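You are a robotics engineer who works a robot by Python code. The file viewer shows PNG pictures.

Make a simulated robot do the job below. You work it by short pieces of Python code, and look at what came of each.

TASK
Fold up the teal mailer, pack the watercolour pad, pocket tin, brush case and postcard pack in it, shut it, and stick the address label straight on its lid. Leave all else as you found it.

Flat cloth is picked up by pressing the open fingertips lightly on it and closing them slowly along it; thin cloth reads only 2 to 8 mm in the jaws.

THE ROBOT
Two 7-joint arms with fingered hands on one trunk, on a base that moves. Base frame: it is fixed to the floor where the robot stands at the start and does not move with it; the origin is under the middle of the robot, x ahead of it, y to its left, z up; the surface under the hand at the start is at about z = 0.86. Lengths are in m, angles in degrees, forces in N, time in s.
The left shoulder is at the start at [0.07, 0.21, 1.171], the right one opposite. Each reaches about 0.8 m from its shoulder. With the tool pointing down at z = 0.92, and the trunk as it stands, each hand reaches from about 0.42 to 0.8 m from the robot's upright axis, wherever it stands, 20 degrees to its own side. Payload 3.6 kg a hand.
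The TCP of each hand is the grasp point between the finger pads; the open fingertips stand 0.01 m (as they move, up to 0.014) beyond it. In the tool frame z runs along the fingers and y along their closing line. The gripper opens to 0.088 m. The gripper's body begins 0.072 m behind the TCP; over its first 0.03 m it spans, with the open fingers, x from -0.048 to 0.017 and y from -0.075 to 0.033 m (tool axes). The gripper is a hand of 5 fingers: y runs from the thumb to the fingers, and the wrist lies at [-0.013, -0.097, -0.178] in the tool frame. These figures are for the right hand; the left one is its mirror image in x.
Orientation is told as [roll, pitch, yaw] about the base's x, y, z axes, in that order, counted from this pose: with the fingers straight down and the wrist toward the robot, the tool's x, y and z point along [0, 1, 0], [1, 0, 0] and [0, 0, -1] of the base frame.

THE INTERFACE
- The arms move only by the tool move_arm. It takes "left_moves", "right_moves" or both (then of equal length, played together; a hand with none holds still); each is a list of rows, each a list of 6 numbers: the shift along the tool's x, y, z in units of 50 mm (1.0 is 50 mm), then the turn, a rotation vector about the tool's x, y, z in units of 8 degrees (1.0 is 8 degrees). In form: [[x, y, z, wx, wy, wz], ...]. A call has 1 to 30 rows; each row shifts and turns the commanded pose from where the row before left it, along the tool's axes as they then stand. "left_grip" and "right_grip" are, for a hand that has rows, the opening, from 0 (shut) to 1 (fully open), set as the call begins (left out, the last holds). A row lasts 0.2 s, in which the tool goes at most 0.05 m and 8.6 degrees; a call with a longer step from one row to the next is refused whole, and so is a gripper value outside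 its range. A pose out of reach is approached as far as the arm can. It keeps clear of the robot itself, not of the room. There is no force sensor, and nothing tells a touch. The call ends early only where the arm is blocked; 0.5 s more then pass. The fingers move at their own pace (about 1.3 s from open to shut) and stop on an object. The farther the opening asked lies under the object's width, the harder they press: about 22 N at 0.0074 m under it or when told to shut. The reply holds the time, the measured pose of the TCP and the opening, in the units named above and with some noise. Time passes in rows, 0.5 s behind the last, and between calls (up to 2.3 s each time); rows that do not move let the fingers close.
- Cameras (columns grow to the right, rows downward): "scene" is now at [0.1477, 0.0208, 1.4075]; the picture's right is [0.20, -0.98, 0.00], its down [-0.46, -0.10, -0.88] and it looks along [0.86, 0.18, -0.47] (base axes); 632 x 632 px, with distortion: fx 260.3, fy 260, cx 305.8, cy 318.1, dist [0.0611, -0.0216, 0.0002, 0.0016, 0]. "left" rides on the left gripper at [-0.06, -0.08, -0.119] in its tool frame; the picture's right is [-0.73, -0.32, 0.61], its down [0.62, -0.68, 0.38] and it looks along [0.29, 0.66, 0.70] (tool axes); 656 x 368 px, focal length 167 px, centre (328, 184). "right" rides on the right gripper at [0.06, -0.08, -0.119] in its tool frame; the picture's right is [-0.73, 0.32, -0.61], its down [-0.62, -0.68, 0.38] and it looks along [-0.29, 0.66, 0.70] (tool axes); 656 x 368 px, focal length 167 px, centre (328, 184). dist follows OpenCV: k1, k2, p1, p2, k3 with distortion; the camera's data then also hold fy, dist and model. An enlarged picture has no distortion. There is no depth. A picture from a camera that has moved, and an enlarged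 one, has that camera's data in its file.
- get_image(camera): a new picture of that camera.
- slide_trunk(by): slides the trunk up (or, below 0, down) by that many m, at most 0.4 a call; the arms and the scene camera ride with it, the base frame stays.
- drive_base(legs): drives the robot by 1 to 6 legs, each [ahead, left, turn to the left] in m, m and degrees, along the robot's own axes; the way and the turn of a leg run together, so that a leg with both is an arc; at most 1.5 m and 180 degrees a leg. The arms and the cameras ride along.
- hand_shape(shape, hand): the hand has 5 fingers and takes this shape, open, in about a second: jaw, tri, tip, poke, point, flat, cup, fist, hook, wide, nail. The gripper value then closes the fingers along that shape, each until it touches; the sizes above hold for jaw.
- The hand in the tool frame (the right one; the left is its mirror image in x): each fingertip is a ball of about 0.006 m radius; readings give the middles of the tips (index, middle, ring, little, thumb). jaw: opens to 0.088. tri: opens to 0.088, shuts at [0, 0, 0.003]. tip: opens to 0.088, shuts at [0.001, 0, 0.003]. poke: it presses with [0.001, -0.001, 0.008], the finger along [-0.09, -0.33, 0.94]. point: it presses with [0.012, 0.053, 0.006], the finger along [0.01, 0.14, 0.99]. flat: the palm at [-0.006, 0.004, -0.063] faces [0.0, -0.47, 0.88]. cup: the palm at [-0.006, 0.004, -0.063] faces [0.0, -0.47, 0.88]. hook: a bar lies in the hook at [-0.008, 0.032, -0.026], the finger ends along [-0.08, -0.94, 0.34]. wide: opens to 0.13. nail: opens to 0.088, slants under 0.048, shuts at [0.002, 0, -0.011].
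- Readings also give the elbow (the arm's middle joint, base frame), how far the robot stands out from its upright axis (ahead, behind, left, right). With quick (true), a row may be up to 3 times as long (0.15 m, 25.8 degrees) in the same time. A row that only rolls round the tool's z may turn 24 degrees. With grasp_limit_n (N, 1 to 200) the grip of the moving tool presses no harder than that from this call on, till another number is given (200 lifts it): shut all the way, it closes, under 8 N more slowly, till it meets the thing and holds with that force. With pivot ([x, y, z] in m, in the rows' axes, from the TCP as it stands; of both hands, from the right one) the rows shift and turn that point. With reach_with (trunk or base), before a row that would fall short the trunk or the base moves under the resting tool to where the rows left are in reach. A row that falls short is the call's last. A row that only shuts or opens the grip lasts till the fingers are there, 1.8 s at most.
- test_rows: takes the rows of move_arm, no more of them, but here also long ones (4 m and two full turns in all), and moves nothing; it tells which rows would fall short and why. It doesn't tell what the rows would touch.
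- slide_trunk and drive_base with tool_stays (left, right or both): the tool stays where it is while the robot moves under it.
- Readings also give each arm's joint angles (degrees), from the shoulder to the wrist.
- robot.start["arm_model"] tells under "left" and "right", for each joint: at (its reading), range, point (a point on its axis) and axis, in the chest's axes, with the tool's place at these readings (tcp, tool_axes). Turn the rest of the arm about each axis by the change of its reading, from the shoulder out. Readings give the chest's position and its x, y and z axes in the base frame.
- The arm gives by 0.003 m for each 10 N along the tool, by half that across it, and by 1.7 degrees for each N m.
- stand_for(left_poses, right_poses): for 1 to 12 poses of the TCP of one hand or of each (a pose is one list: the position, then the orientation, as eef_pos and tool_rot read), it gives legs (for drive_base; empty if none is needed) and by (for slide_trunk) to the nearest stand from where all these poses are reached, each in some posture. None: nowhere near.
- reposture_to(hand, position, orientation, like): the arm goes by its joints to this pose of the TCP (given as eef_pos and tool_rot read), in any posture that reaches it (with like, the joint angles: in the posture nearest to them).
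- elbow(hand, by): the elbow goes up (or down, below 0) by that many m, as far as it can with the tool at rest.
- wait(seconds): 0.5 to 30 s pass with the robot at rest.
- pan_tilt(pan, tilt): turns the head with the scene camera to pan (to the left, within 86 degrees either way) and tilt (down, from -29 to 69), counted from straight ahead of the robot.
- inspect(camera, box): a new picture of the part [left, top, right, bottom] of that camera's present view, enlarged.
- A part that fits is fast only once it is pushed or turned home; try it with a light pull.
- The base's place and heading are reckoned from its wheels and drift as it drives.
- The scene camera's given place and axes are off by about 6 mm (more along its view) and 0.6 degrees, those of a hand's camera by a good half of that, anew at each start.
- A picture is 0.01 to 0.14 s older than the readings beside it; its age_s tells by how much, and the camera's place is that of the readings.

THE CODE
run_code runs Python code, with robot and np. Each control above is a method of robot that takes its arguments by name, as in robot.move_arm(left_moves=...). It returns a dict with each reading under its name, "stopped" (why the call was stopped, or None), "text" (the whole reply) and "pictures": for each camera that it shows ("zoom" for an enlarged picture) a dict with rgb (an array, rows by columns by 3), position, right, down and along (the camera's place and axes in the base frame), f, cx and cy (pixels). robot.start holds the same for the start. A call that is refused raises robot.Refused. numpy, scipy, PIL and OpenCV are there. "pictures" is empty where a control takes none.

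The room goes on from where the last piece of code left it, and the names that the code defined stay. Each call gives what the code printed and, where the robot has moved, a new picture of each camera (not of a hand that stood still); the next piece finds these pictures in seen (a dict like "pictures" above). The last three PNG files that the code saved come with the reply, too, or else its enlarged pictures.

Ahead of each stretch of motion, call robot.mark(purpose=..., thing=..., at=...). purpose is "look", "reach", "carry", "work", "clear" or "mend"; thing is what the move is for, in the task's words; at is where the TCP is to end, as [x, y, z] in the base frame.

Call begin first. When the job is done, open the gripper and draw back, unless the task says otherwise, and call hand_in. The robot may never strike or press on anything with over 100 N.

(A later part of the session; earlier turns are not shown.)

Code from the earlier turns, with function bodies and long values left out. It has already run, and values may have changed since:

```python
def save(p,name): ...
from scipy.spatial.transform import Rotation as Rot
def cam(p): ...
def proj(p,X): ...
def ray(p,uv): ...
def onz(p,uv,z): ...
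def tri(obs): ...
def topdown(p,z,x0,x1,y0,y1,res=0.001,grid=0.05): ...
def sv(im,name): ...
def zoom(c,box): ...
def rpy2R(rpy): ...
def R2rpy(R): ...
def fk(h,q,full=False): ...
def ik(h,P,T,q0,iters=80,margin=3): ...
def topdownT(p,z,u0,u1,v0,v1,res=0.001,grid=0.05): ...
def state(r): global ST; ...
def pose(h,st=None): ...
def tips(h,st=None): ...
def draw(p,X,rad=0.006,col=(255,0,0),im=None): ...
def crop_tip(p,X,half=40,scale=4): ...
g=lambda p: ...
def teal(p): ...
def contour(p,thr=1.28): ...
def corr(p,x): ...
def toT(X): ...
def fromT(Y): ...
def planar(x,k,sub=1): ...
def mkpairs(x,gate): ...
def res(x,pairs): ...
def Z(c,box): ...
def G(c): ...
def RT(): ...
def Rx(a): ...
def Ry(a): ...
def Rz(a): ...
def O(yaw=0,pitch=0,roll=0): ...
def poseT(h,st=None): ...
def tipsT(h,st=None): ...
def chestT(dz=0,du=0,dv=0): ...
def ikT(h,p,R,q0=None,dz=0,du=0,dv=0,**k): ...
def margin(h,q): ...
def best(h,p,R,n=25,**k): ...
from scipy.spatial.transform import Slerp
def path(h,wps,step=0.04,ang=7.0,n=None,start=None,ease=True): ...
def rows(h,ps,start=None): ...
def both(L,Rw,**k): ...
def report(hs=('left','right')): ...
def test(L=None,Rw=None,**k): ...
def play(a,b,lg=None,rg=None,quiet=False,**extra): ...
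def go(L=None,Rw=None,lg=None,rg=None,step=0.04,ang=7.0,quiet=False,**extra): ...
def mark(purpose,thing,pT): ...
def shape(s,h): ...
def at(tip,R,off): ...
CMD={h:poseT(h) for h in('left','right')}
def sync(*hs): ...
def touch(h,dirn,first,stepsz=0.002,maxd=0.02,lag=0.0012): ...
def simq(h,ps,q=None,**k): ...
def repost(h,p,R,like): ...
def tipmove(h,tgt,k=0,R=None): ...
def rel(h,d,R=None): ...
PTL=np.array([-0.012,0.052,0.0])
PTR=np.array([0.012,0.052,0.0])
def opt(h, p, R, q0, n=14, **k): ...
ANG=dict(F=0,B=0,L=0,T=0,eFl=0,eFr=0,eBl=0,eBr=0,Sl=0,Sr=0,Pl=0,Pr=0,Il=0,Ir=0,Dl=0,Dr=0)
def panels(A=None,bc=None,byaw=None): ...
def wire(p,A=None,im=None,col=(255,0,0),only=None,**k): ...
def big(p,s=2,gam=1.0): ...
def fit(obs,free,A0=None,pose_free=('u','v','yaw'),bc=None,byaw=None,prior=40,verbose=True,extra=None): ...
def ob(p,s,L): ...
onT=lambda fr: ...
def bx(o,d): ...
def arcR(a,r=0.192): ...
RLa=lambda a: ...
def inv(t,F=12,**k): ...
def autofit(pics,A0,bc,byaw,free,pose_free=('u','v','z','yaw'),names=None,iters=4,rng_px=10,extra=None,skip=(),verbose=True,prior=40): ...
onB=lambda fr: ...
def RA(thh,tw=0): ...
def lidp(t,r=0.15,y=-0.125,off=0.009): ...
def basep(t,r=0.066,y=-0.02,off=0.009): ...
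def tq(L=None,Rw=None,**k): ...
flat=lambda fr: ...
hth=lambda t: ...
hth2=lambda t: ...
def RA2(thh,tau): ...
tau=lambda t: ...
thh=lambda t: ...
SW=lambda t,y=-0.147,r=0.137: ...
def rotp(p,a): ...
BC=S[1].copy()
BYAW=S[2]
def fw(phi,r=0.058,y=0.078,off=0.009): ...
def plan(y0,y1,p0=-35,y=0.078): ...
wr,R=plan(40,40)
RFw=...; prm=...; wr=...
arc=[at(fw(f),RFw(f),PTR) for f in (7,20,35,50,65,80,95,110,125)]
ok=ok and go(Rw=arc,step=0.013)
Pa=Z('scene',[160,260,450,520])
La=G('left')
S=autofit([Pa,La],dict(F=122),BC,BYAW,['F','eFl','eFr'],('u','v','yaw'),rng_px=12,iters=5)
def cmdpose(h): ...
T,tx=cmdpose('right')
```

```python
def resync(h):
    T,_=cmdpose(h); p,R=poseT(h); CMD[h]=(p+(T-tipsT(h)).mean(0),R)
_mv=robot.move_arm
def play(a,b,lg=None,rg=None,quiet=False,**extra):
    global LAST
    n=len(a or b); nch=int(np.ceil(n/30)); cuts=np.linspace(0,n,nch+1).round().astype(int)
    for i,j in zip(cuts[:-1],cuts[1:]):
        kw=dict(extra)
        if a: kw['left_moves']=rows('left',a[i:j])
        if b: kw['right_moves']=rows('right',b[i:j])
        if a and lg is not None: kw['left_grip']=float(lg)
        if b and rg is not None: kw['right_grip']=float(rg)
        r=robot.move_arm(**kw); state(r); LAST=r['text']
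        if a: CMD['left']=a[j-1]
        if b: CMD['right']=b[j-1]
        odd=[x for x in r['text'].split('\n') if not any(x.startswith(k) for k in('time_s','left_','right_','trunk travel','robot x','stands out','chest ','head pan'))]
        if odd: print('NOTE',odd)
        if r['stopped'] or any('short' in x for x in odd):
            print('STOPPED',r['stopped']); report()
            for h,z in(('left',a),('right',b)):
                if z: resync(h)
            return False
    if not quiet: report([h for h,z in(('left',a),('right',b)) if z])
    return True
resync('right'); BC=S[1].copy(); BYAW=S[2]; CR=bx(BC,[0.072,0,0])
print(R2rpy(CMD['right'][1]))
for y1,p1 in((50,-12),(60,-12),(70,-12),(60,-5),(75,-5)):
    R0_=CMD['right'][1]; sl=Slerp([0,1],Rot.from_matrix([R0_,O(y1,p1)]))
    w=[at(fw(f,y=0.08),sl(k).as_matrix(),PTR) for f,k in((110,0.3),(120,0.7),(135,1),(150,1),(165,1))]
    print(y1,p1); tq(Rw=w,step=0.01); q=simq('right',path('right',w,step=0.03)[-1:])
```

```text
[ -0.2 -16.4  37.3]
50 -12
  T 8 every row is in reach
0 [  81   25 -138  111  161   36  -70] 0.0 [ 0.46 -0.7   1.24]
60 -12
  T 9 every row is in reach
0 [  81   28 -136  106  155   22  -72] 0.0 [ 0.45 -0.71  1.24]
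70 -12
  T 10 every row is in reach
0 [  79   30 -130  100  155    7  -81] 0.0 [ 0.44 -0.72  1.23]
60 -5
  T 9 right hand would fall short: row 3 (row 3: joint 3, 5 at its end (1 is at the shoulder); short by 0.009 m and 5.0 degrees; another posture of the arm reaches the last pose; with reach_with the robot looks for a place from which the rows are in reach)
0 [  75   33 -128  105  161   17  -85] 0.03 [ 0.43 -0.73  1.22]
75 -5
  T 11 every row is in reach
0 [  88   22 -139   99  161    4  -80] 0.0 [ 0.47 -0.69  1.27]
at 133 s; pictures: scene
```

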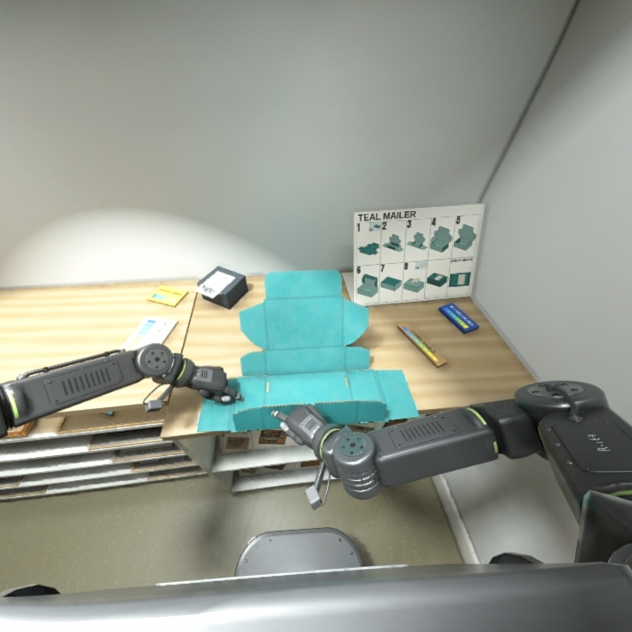

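```python
sl=Slerp([0,1],Rot.from_matrix([CMD['right'][1],O(52,-12)])); RW=O(52,-12)
def measF(f0):
    Pa=Z('scene',[160,260,450,520]); La=Z('left',[230,0,470,200])
    r=[autofit([Pa,La],dict(F=f),BC,BYAW,['F'],('u','v','yaw'),rng_px=10,iters=4) for f in f0]; return Pa,La,r
go(Rw=[at(fw(f,y=0.08,r=0.055),sl(k).as_matrix(),PTR) for f,k in((110,0.3),(120,0.7),(130,1))],step=0.01); Pa,La,r=measF([128])
go(Rw=[at(fw(f,y=0.08,r=0.055),RW,PTR) for f in(138,144)],step=0.006); Pa,La,r=measF([134,142]); print(ST['right_fingertips'][0])
S=r[0]; sv(wire(Pa,S[0],bc=S[1],byaw=S[2]),'a.png'); sv(wire(La,S[0],bc=S[1],byaw=S[2]),'b.png')
```

```text
NOTE ["right joints allow a turn about the tool's z of: [10.0, -260.0]"]
right p [ 0.4957 -0.3873  0.8999] err mm [-1.8  0.1  2.8] rot [ 0.1  0.1 -0.6] w 0.0808 q [84, 28, -139, 119, 163, 40, -74] elb [ 0.45 -0.71  1.25]
{'F': 128.0} [ 0.56   -0.4212  0.86  ] -1.98 n 308 med 0.89
NOTE ["right joints allow a turn about the tool's z of: [10.0, -260.0]"]
right p [ 0.505  -0.3879  0.8915] err mm [-3.2 -0.2  2.7] rot [ 0.6 -0.2 -0.4] w 0.0 q [83, 28, -138, 116, 161, 38, -73] elb [ 0.45 -0.71  1.25]
{'F': 125.1} [ 0.5677 -0.4197  0.86  ] 0.19 n 277 med 0.9
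{'F': 125.0} [ 0.5677 -0.4197  0.86  ] 0.19 n 277 med 0.9
[0.0118, 0.0532, -0.0001]
at 136 s; pictures: scene, right, left, a.png, b.png
```

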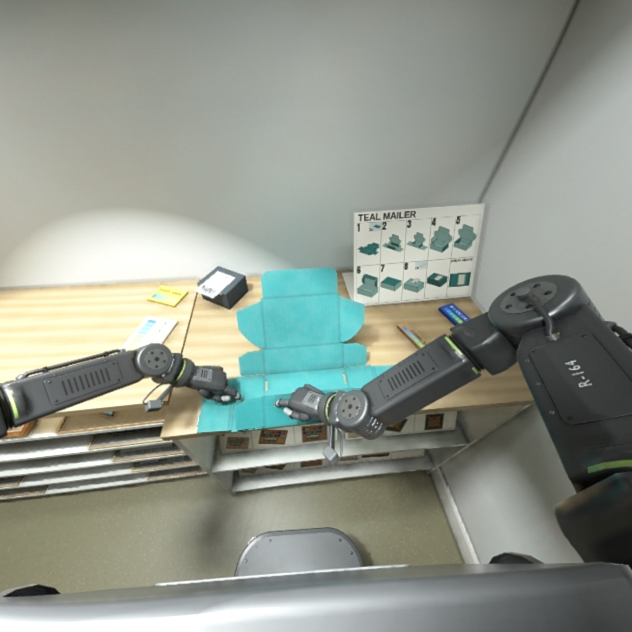

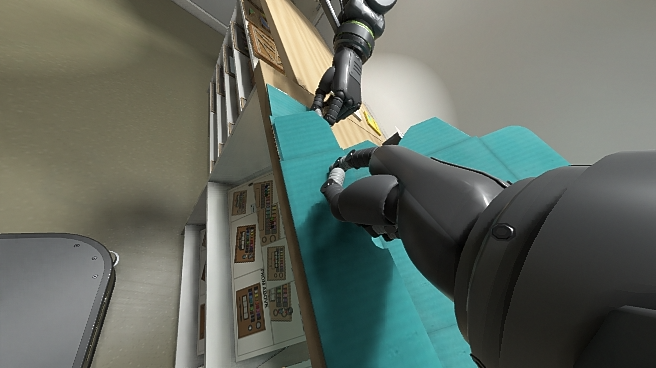

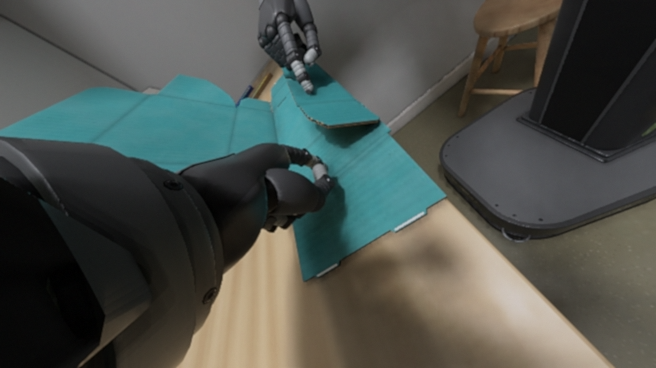

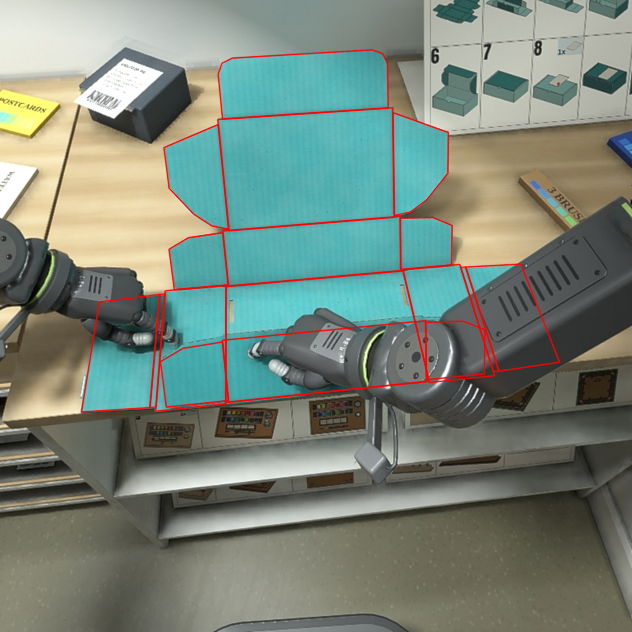

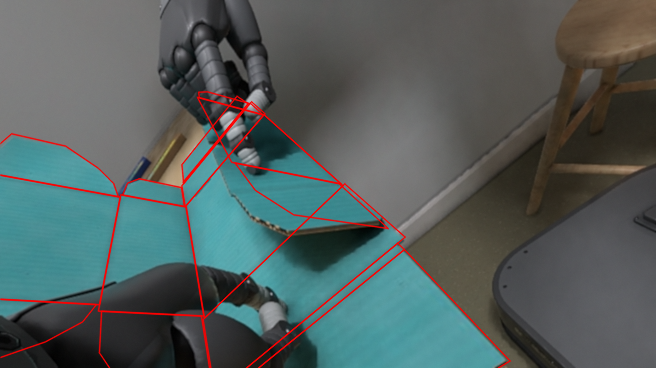

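```python
BC=S[1].copy(); BYAW=S[2]; CR=bx(BC,[0.072,0,0])
o=ob(La,1,[('eFl',(.067,.057),(291,235)),('eFl',(.042,.070),(247,217)),('F',(.075,-.1105),(231,195)),('eFl',(.067,.002),(385,228))])
A,b,y=fit(o,['F','eFl'],{'F':134},())
fr=panels(A)[1]; t=tipsT('right')[0]; print(fr['F'][1].T@(t-fr['F'][0])); report(); sv(wire(La,A),'b.png')
```

```text
{'F': np.float64(138.1), 'eFl': np.float64(-1.5)} [ 0.5677 -0.4197  0.86  ] 0.19 res mm [1.  3.3 2.1 2. ]
[ 0.0531 -0.0799 -0.0104]
left p [ 0.5776 -0.1963  0.8667] err mm [ 0.5 -1.   7.7] rot [-1.5  0.1  0.4] w 0.0806 q [57, 53, -92, 89, 110, -40, -70] elb [0.39 0.07 1.19]
right p [ 0.505  -0.3879  0.8915] err mm [-3.2 -0.2  2.7] rot [ 0.6 -0.2 -0.4] w 0.0 q [83, 28, -138, 116, 161, 38, -73] elb [ 0.45 -0.71  1.25]
at 136 s; pictures: b.png
```

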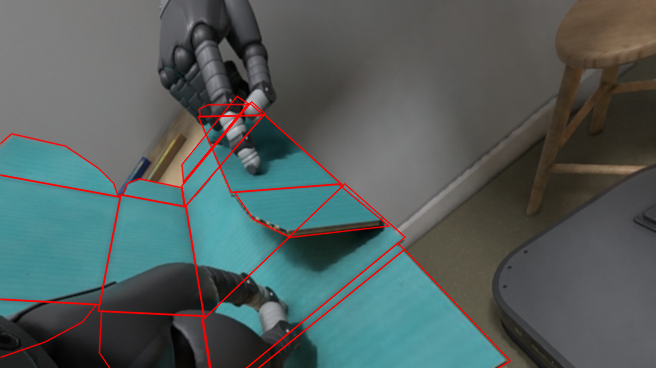

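```python
go(Rw=[rel('right',[0.001,0,-0.007])],step=0.003)
La=Z('left',[230,0,470,200]); Pa=Z('scene',[160,260,450,520])
S=autofit([Pa,La],dict(F=138),BC,BYAW,['F'],('u','v','yaw'),rng_px=8,iters=4,skip=('eFl','eFr','F'))
im=wire(La,dict(F=138,eFl=-1.5),bc=S[1],byaw=S[2])
state(robot.wait(seconds=6)); report(['right'])
La2=Z('left',[230,0,470,200]); sv(np.vstack([im,wire(La2,dict(F=138,eFl=-1.5),bc=S[1],byaw=S[2])]),'b.png')
```

```text
NOTE ["right joints allow a turn about the tool's z of: [10.0, -260.0]"]
right p [ 0.5079 -0.3876  0.8864] err mm [-1.3  0.1  4.6] rot [ 1.1 -0.5 -0.3] w 0.0 q [82, 28, -138, 115, 160, 37, -72] elb [ 0.45 -0.71  1.24]
{'F': 138.0} [ 0.5666 -0.4195  0.86  ] 0.17 n 228 med 0.93
right p [ 0.508  -0.3873  0.8864] err mm [-1.2  0.4  4.6] rot [ 0.8 -0.5 -0.4] w 0.0804 q [82, 28, -138, 115, 160, 37, -72] elb [ 0.45 -0.71  1.24]
at 144 s; pictures: scene, right, b.png
```

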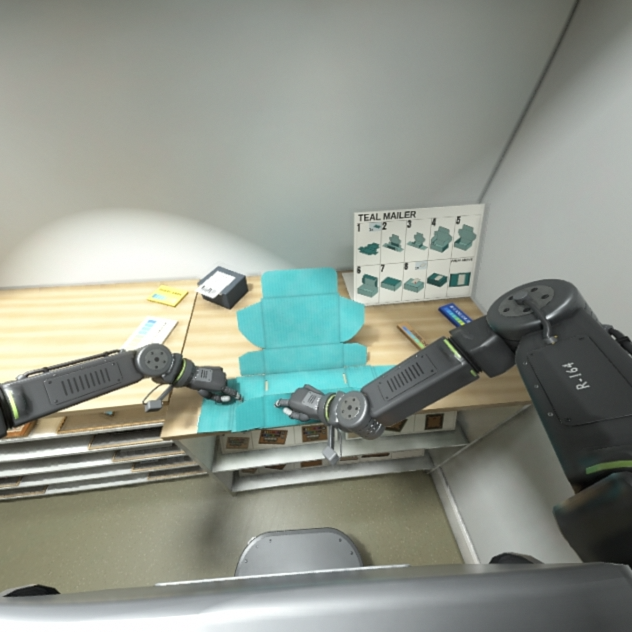

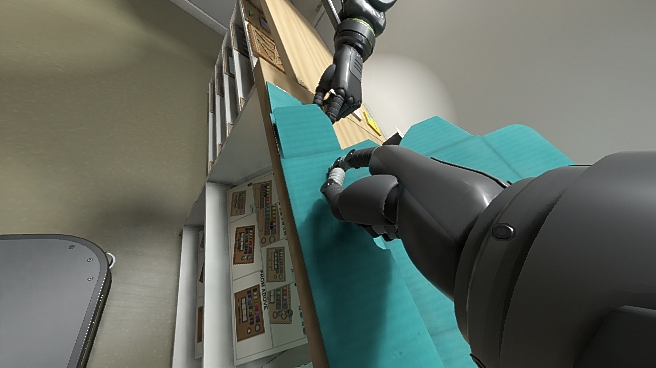

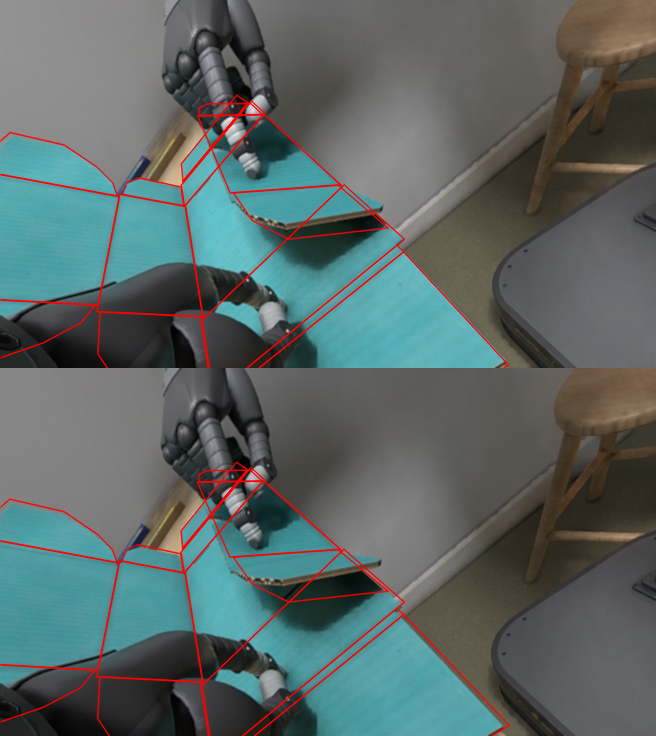

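```python
BC=S[1].copy(); BYAW=S[2]; CR=bx(BC,[0.072,0,0])
o=ob(La2,1,[('eFl',(.067,.057),(283,215)),('eFl',(.042,.070),(247,211)),('F',(.075,-.1105),(231,204)),('eFl',(.067,.002),(381,196))])
A,b,y=fit(o,['F','eFl'],{'F':144,'eFl':-10},())
go(Rw=[rel('right',[0.003,0,-0.009])],step=0.003); print(tipsT('right')[0],ST['right_fingertips'][0])
La=Z('left',[230,0,470,200]); Pa=Z('scene',[160,300,450,520])
sv(wire(La,dict(F=155,eFl=-25)),'b.png'); sv(wire(Pa,dict(F=155,eFl=-25,eFr=-25)),'a.png')
```

```text
{'F': np.float64(144.7), 'eFl': np.float64(-14.2)} [ 0.5666 -0.4195  0.86  ] 0.17 res mm [0.8 1.5 0.8 5.2]
NOTE ["right joints allow a turn about the tool's z of: [10.0, -250.0]"]
right p [ 0.5089 -0.3887  0.8804] err mm [-3.3 -1.   7.6] rot [ 1.5 -1.  -0.2] w 0.0001 q [80, 29, -137, 114, 157, 36, -71] elb [ 0.45 -0.71  1.23]
[ 0.5316 -0.34    0.8944] [0.0123, 0.0542, -0.0011]
at 146 s; pictures: scene, right, b.png, a.png
```

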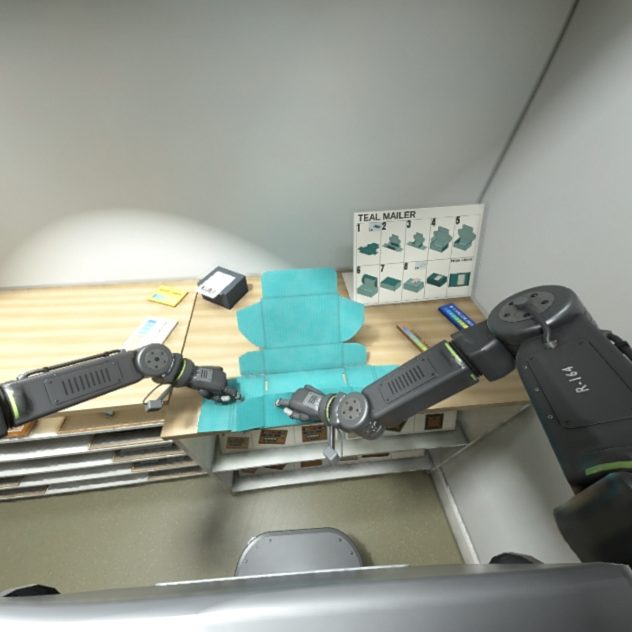

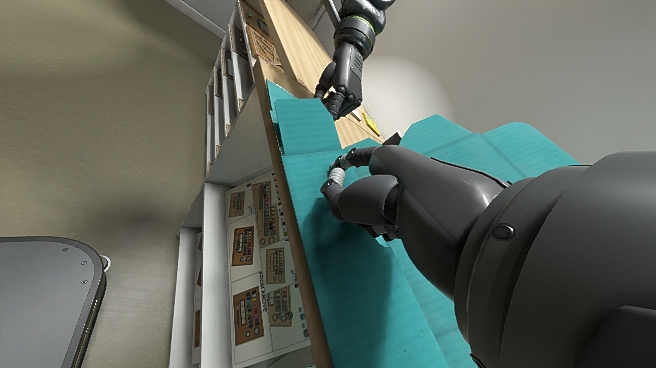

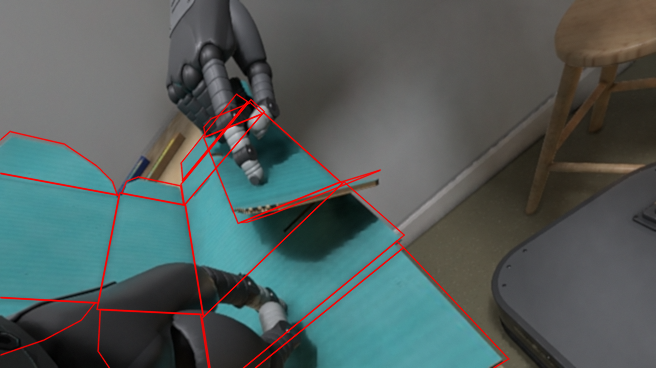

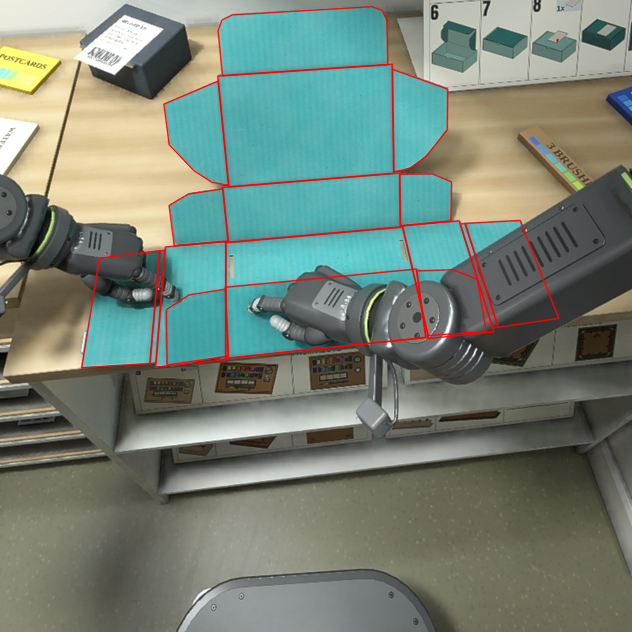

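```python
w=[at(fw(f,y=0.08,r=0.055),O(y_,-13),PTR) for f,y_ in((140,52),(125,55),(110,60),(95,64),(80,66),(62,68))]
if tq(Rw=w,step=0.015):
    mark('clear','front wall of the mailer',w[-1][0]); go(Rw=w,step=0.015)
    La=Z('left',[230,0,470,200]); Pa=Z('scene',[160,260,450,520]); Ra=G('right')
    for f in(66,76,86): S=autofit([Pa,La,Ra],dict(F=f,eFl=-8,eFr=-8),BC,BYAW,['F','eFl','eFr','B'],('u','v','yaw'),rng_px=8,iters=4)
    sv(wire(La,dict(F=75,eFl=-8,eFr=-8)),'b.png'); sv(wire(Pa,dict(F=75,eFl=-8,eFr=-8)),'a.png')
```

```text
T 7 every row is in reach
NOTE ["right joints allow a turn about the tool's z of: [30.0, -260.0]"]
right p [ 0.4528 -0.391   0.9   ] err mm [0.  0.3 7.4] rot [-0.3 -1.3 -0.7] w 0.0808 q [85, 31, -142, 122, 151, 31, -77] elb [ 0.45 -0.72  1.26]
{'F': 69.2, 'eFl': -9.1, 'eFr': -0.7, 'B': 56.5} [ 0.5672 -0.4199  0.86  ] 0.22 n 351 med 0.71
{'F': 81.1, 'eFl': -9.5, 'eFr': -11.5, 'B': 56.5} [ 0.5671 -0.42    0.86  ] 0.25 n 347 med 0.74
{'F': 87.6, 'eFl': -10.2, 'eFr': -9.2, 'B': 56.5} [ 0.5671 -0.4199  0.86  ] 0.24 n 359 med 0.77
at 150 s; pictures: scene, right, b.png, a.png
```

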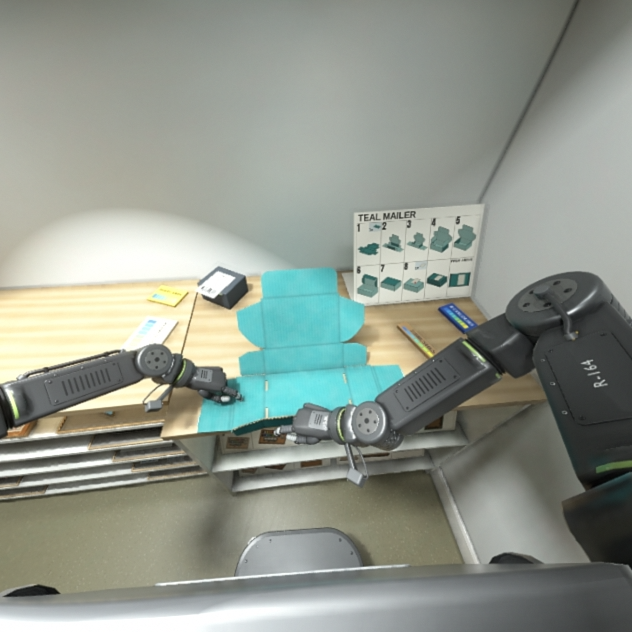

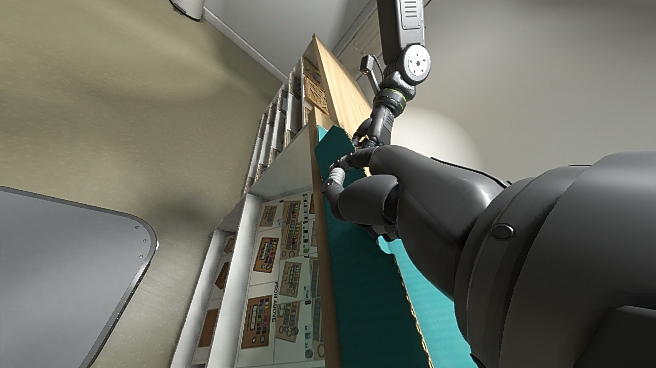

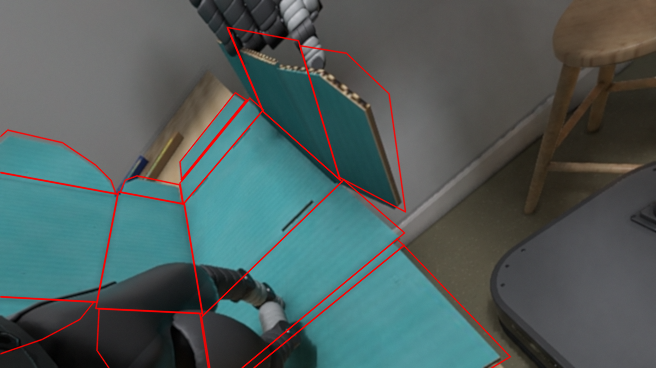

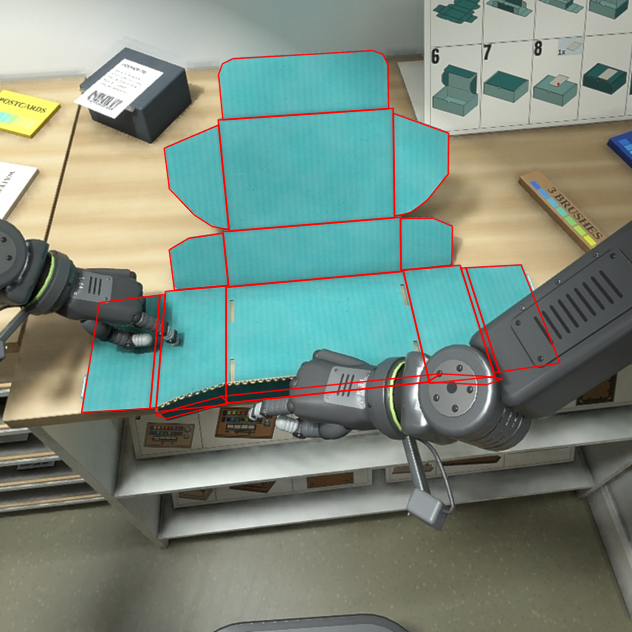

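```python
sync('right')
w=[at(bx(BC,[-0.135,0.03,0.06]),O(70,-15),PTR),at(bx(BC,[-0.125,-0.15,0.055]),O(75,-15),PTR)]
if tq(Rw=w):
    mark('reach','front right ear of the mailer',w[-1][0]); go(Rw=w,step=0.035)
    La=Z('left',[230,0,470,200]); Pa=Z('scene',[160,260,450,520]); Ra=G('right')
    for f in(76,86): S=autofit([Pa,La,Ra],dict(F=f,eFl=-8,eFr=-8,B=56),BC,BYAW,['F','eFl','eFr','B'],('u','v','yaw'),rng_px=8,iters=4)
    sv(wire(La,S[0]),'b.png'); sv(wire(Pa,S[0]),'a.png')
```

```text
T 7 every row is in reach
NOTE ["right joints allow a turn about the tool's z of: [70.0, -190.0]"]
right p [ 0.4398 -0.6209  0.8956] err mm [-0.8  0.6 -5.9] rot [ 0.2  1.5 -0.2] w 0.0808 q [48, 79, -95, 108, 144, -30, -104] elb [ 0.23 -0.87  1.24]
{'F': 77.5, 'eFl': -9.1, 'eFr': -8.8, 'B': 58.2} [ 0.5672 -0.4195  0.86  ] 0.31 n 555 med 1.17
{'F': 80.9, 'eFl': -9.6, 'eFr': -6.0, 'B': 58.2} [ 0.5672 -0.419   0.86  ] 0.24 n 553 med 1.24
at 152 s; pictures: scene, right, b.png, a.png
```

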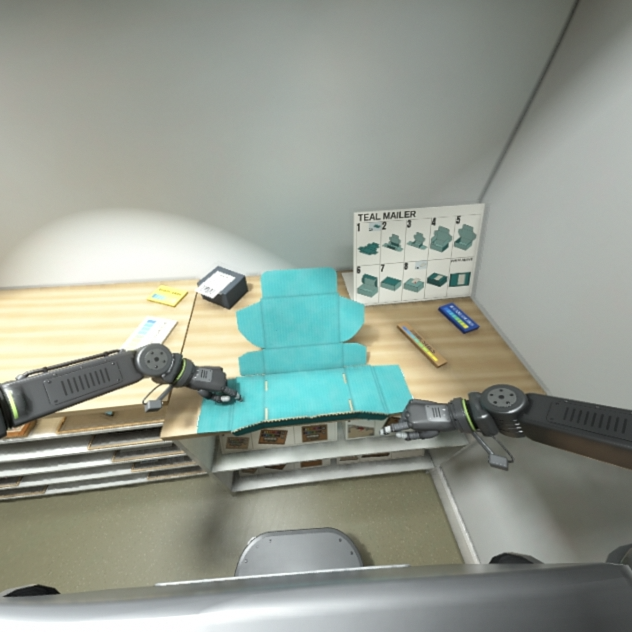

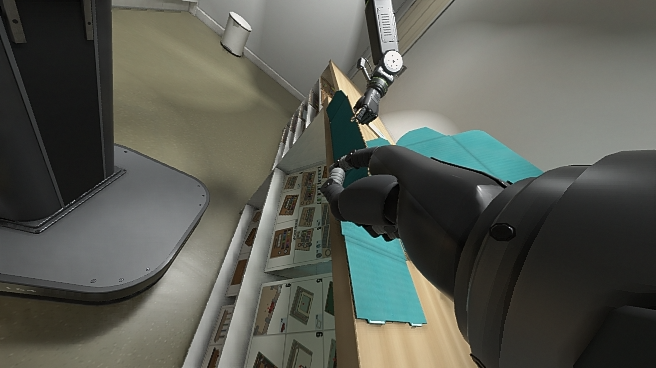

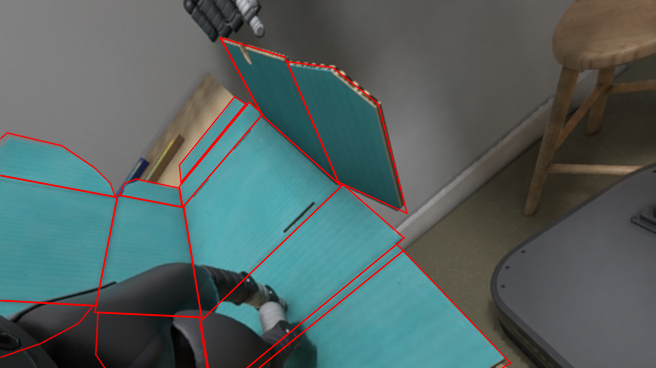

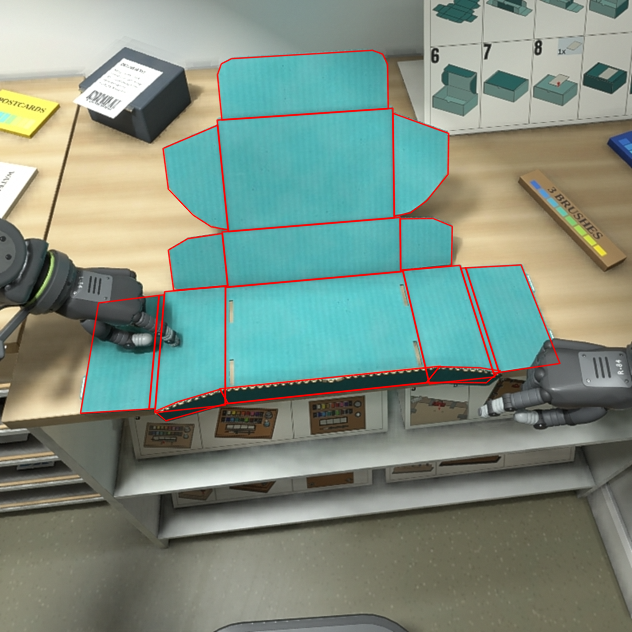

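```python
BC=np.array([0.5672,-0.4195,0.860]); BYAW=0.25; CR=bx(BC,[0.072,0,0]); ANG.update(F=81,eFl=-9,eFr=-8,B=57)
def mir(R): return Rz(BYAW)@np.diag([1,-1,1])@Rz(-BYAW)@R@np.diag([-1,1,1])
sync('right')
hp=bx(BC,[0.0,-0.178,0]); Rn=O(85,0)
wr=[at(bx(BC,[-0.125,-0.215,0.075]),O(78,-10),PTR),at(bx(BC,[-0.03,-0.205,0.05]),Rn,PTR),at(hp+[0,0,0.014],Rn,PTR),at(hp+[0,0,-0.001],Rn,PTR)+(0.006,)]
tq(Rw=wr)
SL=lambda t,y=0.147,r=0.137,off=0.009,ta=None,th_=None:at(lidp(t,r=r,y=y,off=off),mir(RA2(thh(t) if th_ is None else th_,tau(t) if ta is None else ta)),PTL)
t0=tipsT('left')[0]
wl=[at([t0[0],t0[1]+0.01,0.90],CMD['left'][1],PTL),SL(62,y=0.215,off=0.0),SL(54,y=0.19,off=0.018),SL(55,off=0.014)]
sw=[SL(t) for t in (58,68,78,90,102,114,126,134)]
sd=[SL(134,y=0.12,r=0.115,ta=66,th_=150),SL(133,y=0.07,r=0.085,ta=80,th_=160),SL(133,y=0.03,r=0.06,ta=88,th_=165),SL(156,y=0.03,r=0.06,ta=85,th_=175)]
tq(L=wl+sw+sd); simq('left',path('left',wl+sw+sd));
```

```text
T 10 every row is in reach
  T 42 every row is in reach
0 [ 59  54 -93  91 108 -41 -67] 0.0 [0.39 0.07 1.2 ]
3 [ 59  54 -88  84 123 -50 -66] 0.0 [0.39 0.07 1.2 ]
6 [ 57  50 -85  72 137 -58 -61] 0.0 [0.4  0.06 1.19]
9 [ 55  47 -82  62 148 -64 -53] 0.0 [0.4  0.04 1.17]
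12 [ 52  46 -80  56 159 -67 -42] 0.0 [0.4  0.04 1.16]
15 [ 43  45 -66  57 159 -66 -25] 0.0 [0.38 0.04 1.14]
18 [ 33  46 -54  63 158 -58  -8] 0.0 [0.35 0.05 1.12]
21 [ 35  41 -58  66 156 -47  -1] 0.0 [0.37 0.02 1.11]
24 [ 28  41 -50  69 157 -56 -23] 0.0 [0.34 0.03 1.1 ]
27 [ 26  40 -47  67 153 -67 -41] 0.0 [0.34 0.02 1.09]
30 [ 28  41 -48  67 146 -74 -56] 0.0 [0.34 0.02 1.09]
33 [ 30  42 -51  71 135 -74 -66] 0.0 [0.35 0.03 1.1 ]
36 [ 41  37 -59  72 118 -71 -63] 0.0 [0.39 0.01 1.12]
39 [ 53  24 -70  67  99 -66 -55] 0.0 [ 0.44 -0.06  1.14]
41 [ 47  31 -70  80  93 -54 -55] 0.0 [ 0.42 -0.03  1.12]
at 152 s; pictures: scene
```

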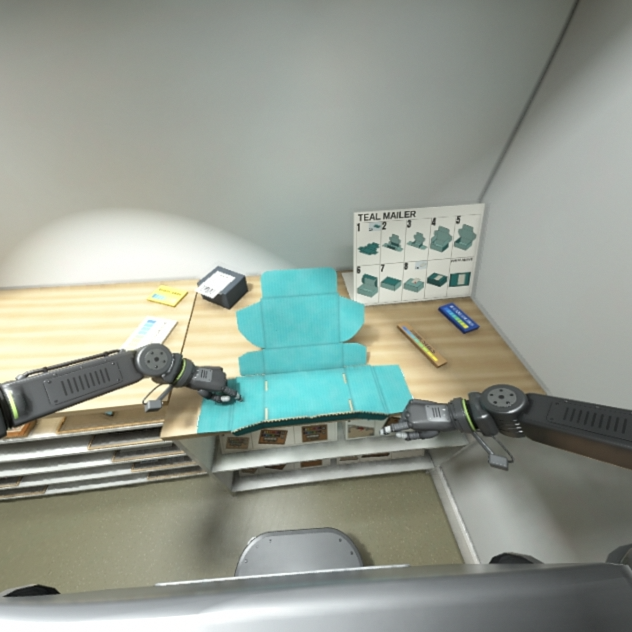

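```python
mark('reach','side panel of the mailer',wr[-1][0]); go(Rw=wr,step=0.035); print(tipsT('right')[0])
mark('reach','lid of the mailer',wl[-1][0]); go(L=wl,step=0.035)
Pa=Z('scene',[160,240,450,520]); La=G('left')
S=autofit([Pa,La],{},BC,BYAW,['F','B'],('u','v','yaw'),rng_px=8,iters=4); sv(draw(Pa,tips('left'),im=wire(Pa,S[0],bc=S[1],byaw=S[2])),'a.png')
fr=panels(*S)[1]; print([ (fr['Dl'][1].T@(t-fr['Dl'][0])).round(4) for t in tipsT('left')[[0,4]]])
```

```text
NOTE ["right joints allow a turn about the tool's z of: [30.0, -110.0]"]
right p [ 0.5768 -0.6521  0.8654] err mm [ 1.4 -1.7  6.4] rot [ 1.4 -0.2  0.1] w 0.0 q [60, 55, -95, 76, 127, -49, -93] elb [ 0.34 -0.82  1.2 ]
[ 0.5712 -0.5971  0.8677]
NOTE ["left joints allow a turn about the tool's z of: [50.0, -70.0]"]
left p [ 0.6797 -0.2578  0.9735] err mm [ 1.6  0.9 -1.8] rot [-0.1  0.1  0.1] w 0.0 q [30, 35, -42, 64, 138, -51, 11] elb [ 0.36 -0.    1.09]
{'F': 81.4, 'B': 57.3} [ 0.5662 -0.4193  0.86  ] 0.45 n 411 med 0.59
[array([ 0.044 , -0.0617, -0.0239]), array([ 0.0721, -0.0619, -0.0028])]
at 161 s; pictures: scene, right, left, a.png
```

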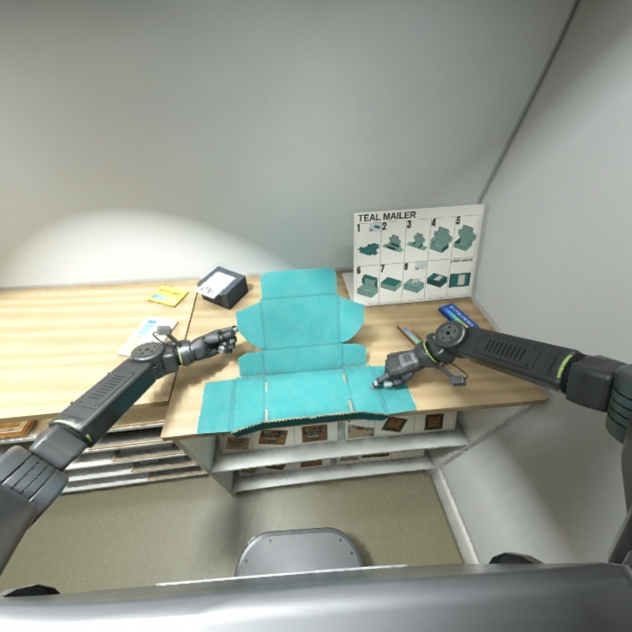

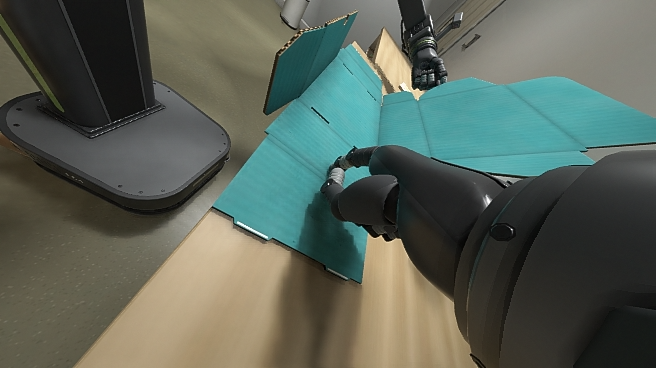

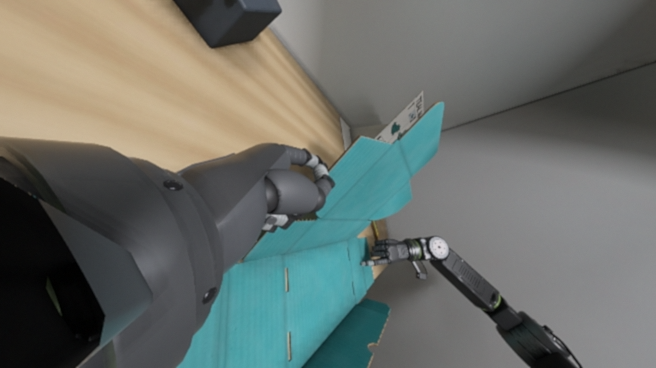

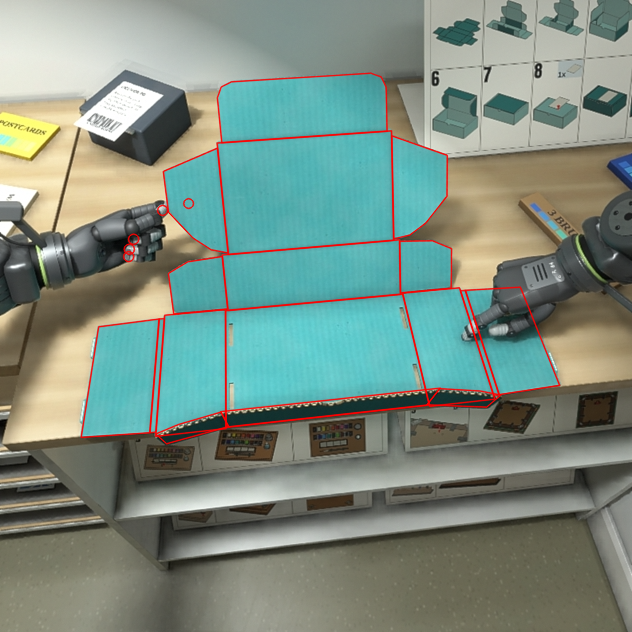

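```python
BC=S[1].copy(); BYAW=S[2]; CR=bx(BC,[0.072,0,0]); sync('left')
sw=[SL(t) for t in (58,68,78,90,102)]+[SL(114,ta=42,y=0.146),SL(124,ta=56,y=0.145,th_=134),SL(131,ta=76,y=0.143,th_=146,off=0.010)]
if tq(L=sw,step=0.02):
    mark('work','back wall of the mailer',SL(156,y=0.03,r=0.06,ta=85,th_=175)[0]); go(L=sw,step=0.02); report(['right'])
    Pa=Z('scene',[160,280,450,520]); Ra=G('right')
    S=autofit([Pa,Ra],dict(B=127,L=4,Dl=5),BC,BYAW,['B','L','Dl'],('u','v','yaw'),rng_px=8,iters=4); sv(draw(Pa,tips('left'),im=wire(Pa,S[0],bc=S[1],byaw=S[2])),'a.png'); sv(wire(Ra,S[0],bc=S[1],byaw=S[2]),'b.png')
    fr=panels(*S)[1]; print([ (fr['Dl'][1].T@(t-fr['Dl'][0])).round(4) for t in tipsT('left')[[0,4]]])
```

```text
T 17 every row is in reach
NOTE ["left joints allow a turn about the tool's z of: [10.0, -180.0]"]
left p [ 0.5567 -0.2267  0.9551] err mm [-0.6 -0.7  2.3] rot [-0.  -0.1 -0.2] w 0.0 q [50, 46, -70, 77, 127, -75, -58] elb [0.4  0.04 1.16]
right p [ 0.5765 -0.6495  0.8651] err mm [1.1 0.8 6.1] rot [1.7 0.1 0.3] w 0.0 q [60, 55, -95, 76, 127, -50, -93] elb [ 0.35 -0.82  1.2 ]
{'B': 126.3, 'L': 4.7, 'Dl': 4.7} [ 0.5659 -0.4177  0.86  ] 0.51 n 483 med 0.8
[array([ 0.0375, -0.0634, -0.0087]), array([ 0.067 , -0.0707, -0.0242])]
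at 165 s; pictures: scene, right, left, a.png, b.png
```

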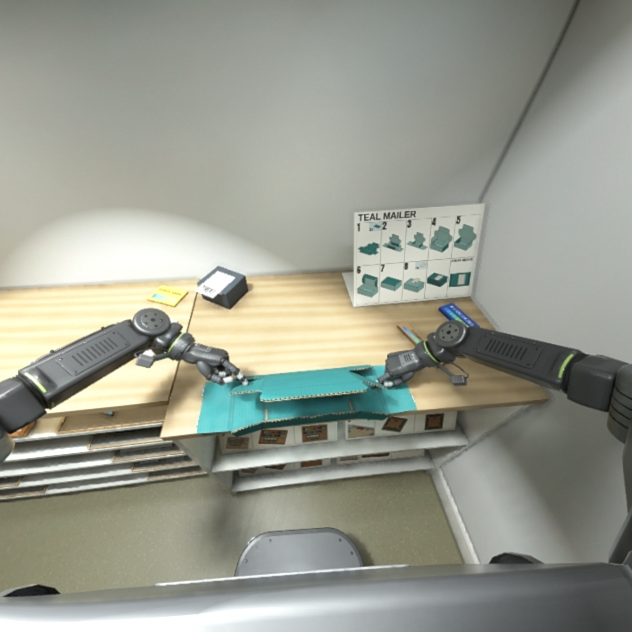

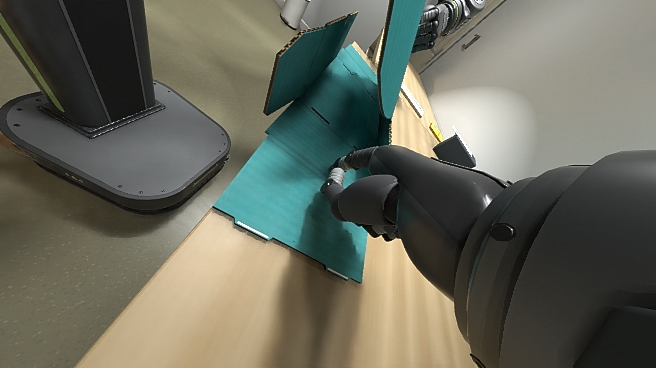

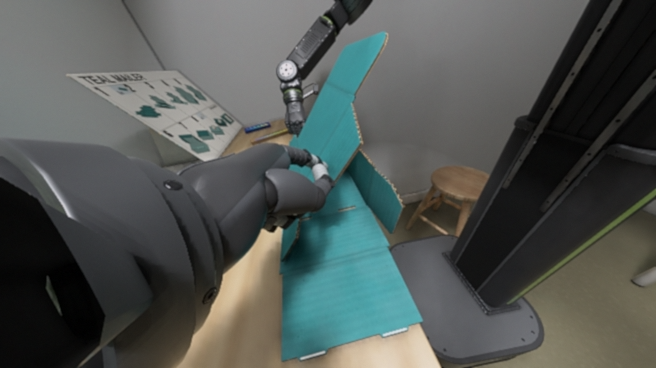

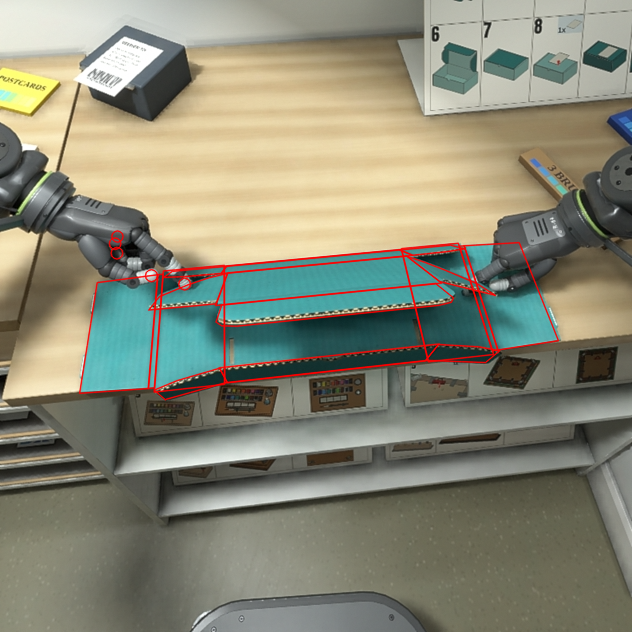

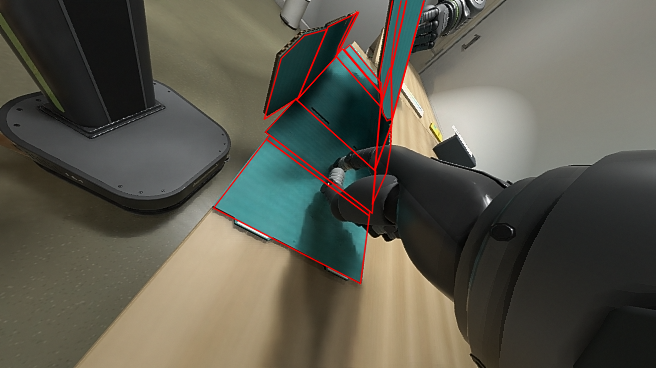

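```python
BC=S[1].copy(); BYAW=S[2]; CR=bx(BC,[0.072,0,0])
RB=O(-78,-8,0)
sl=Slerp([0,1],Rot.from_matrix([CMD['left'][1],RB]))
sd=[at(lidp(t,r=r,y=y,off=0.009),sl(k).as_matrix(),PTL) for t,r,y,k in((131,0.125,0.105,0.25),(131,0.10,0.07,0.55),(131,0.062,0.035,1.0),(141,0.060,0.035,1.0))]
if tq(L=sd+[at(lidp(165,r=0.06,y=0.035),RB,PTL)],step=0.015):
    go(L=sd,step=0.015); report(['right'])
    Pa=Z('scene',[160,280,450,520]); Ra=G('right')
    S=autofit([Pa,Ra],dict(B=138,L=0,Dl=0),BC,BYAW,['B','L','Dl','eBl','eBr'],('u','v','yaw'),rng_px=8,iters=4); sv(draw(Pa,tips('left'),im=wire(Pa,S[0],bc=S[1],byaw=S[2])),'a.png'); sv(wire(Ra,S[0],bc=S[1],byaw=S[2]),'b.png')
    fr=panels(*S)[1]; print([ (fr['B'][1].T@(t-fr['B'][0])).round(4) for t in tipsT('left')[[0,4]]])
```

```text
T 12 every row is in reach
NOTE ["left joints allow a turn about the tool's z of: [150.0, -80.0]"]
left p [ 0.5973 -0.3297  0.9004] err mm [-0.4 -0.2  2.9] rot [-0.2 -0.1 -0.1] w 0.0805 q [51, 40, -81, 94, 84, -36, -35] elb [0.42 0.01 1.15]
right p [ 0.5768 -0.6491  0.8651] err mm [1.4 1.2 6.1] rot [1.7 0.1 0.3] w 0.0 q [60, 55, -95, 76, 127, -49, -93] elb [ 0.35 -0.82  1.2 ]
{'B': 134.4, 'L': 5.1, 'Dl': -3.6, 'eBl': -2.3, 'eBr': 5.2} [ 0.5659 -0.4181  0.86  ] 0.4 n 521 med 1.04
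[array([ 0.0626,  0.0341, -0.0052]), array([ 0.0822,  0.0641, -0.0114])]
at 168 s; pictures: scene, left, a.png, b.png
```

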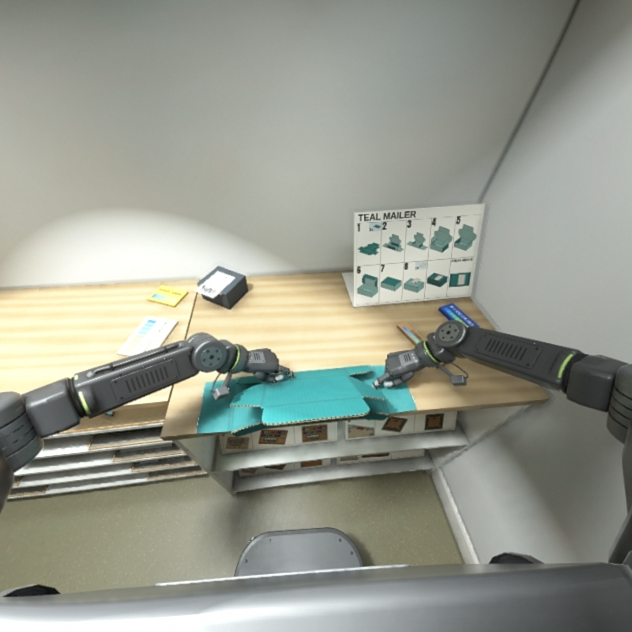

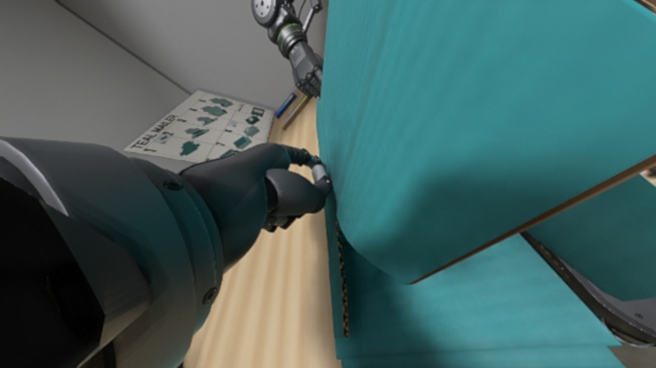

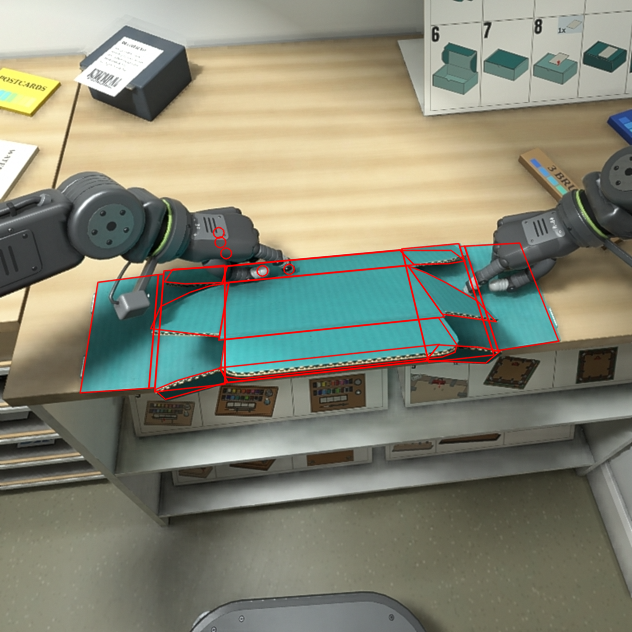

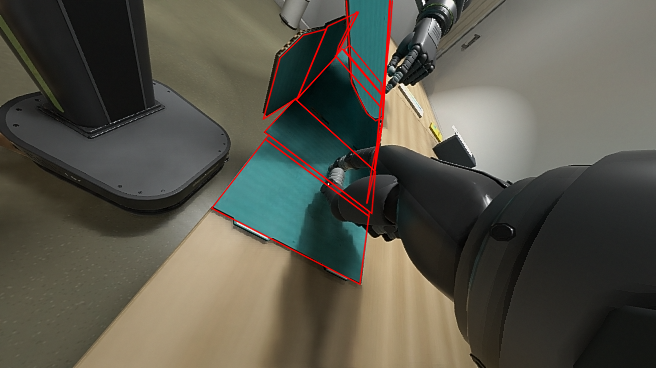

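```python
go(L=[rel('left',[-0.006,0,-0.017])],step=0.004); print(ST['left_fingertips'][0])
def measB(b0,e0):
    Pa=Z('scene',[160,280,450,520]); Ra=Z('right',[230,0,450,230]); La=G('left')
    S=autofit([Pa,Ra,La],dict(B=b0,L=1,Dl=0,eBl=e0,eBr=e0),BC,BYAW,['B','L','eBl','eBr'],('u','v','yaw'),rng_px=8,iters=4)
    sv(draw(Pa,tips('left'),im=wire(Pa,S[0],bc=S[1],byaw=S[2])),'a.png'); sv(wire(Ra,S[0],bc=S[1],byaw=S[2],only=('B','L','T','eBr','Dr')),'b.png')
    t=Rz(-S[2])@(tipsT('left')[0]-S[1])-[0.072,0,0]; r=np.hypot(t[0],t[2]); print('finger angle',np.degrees(np.arctan2(t[2],t[0])+np.arcsin(0.0085/r)),r); return S
S=measB(148,-15)
```

```text
NOTE ["left joints allow a turn about the tool's z of: [150.0, -90.0]"]
left p [ 0.5927 -0.3298  0.8887] err mm [ 1.1 -0.3  8.2] rot [-1.5 -0.3  0.5] w 0.0001 q [49, 40, -80, 93, 85, -34, -38] elb [0.41 0.01 1.14]
[-0.0111, 0.0562, -0.002]
{'B': 142.9, 'L': 2.5, 'eBl': -10.0, 'eBr': -13.6} [ 0.566  -0.4192  0.86  ] 0.41 n 439 med 0.83
finger angle 145.98604268523894 0.059429185307569445
at 171 s; pictures: scene, right, left, a.png, b.png
```

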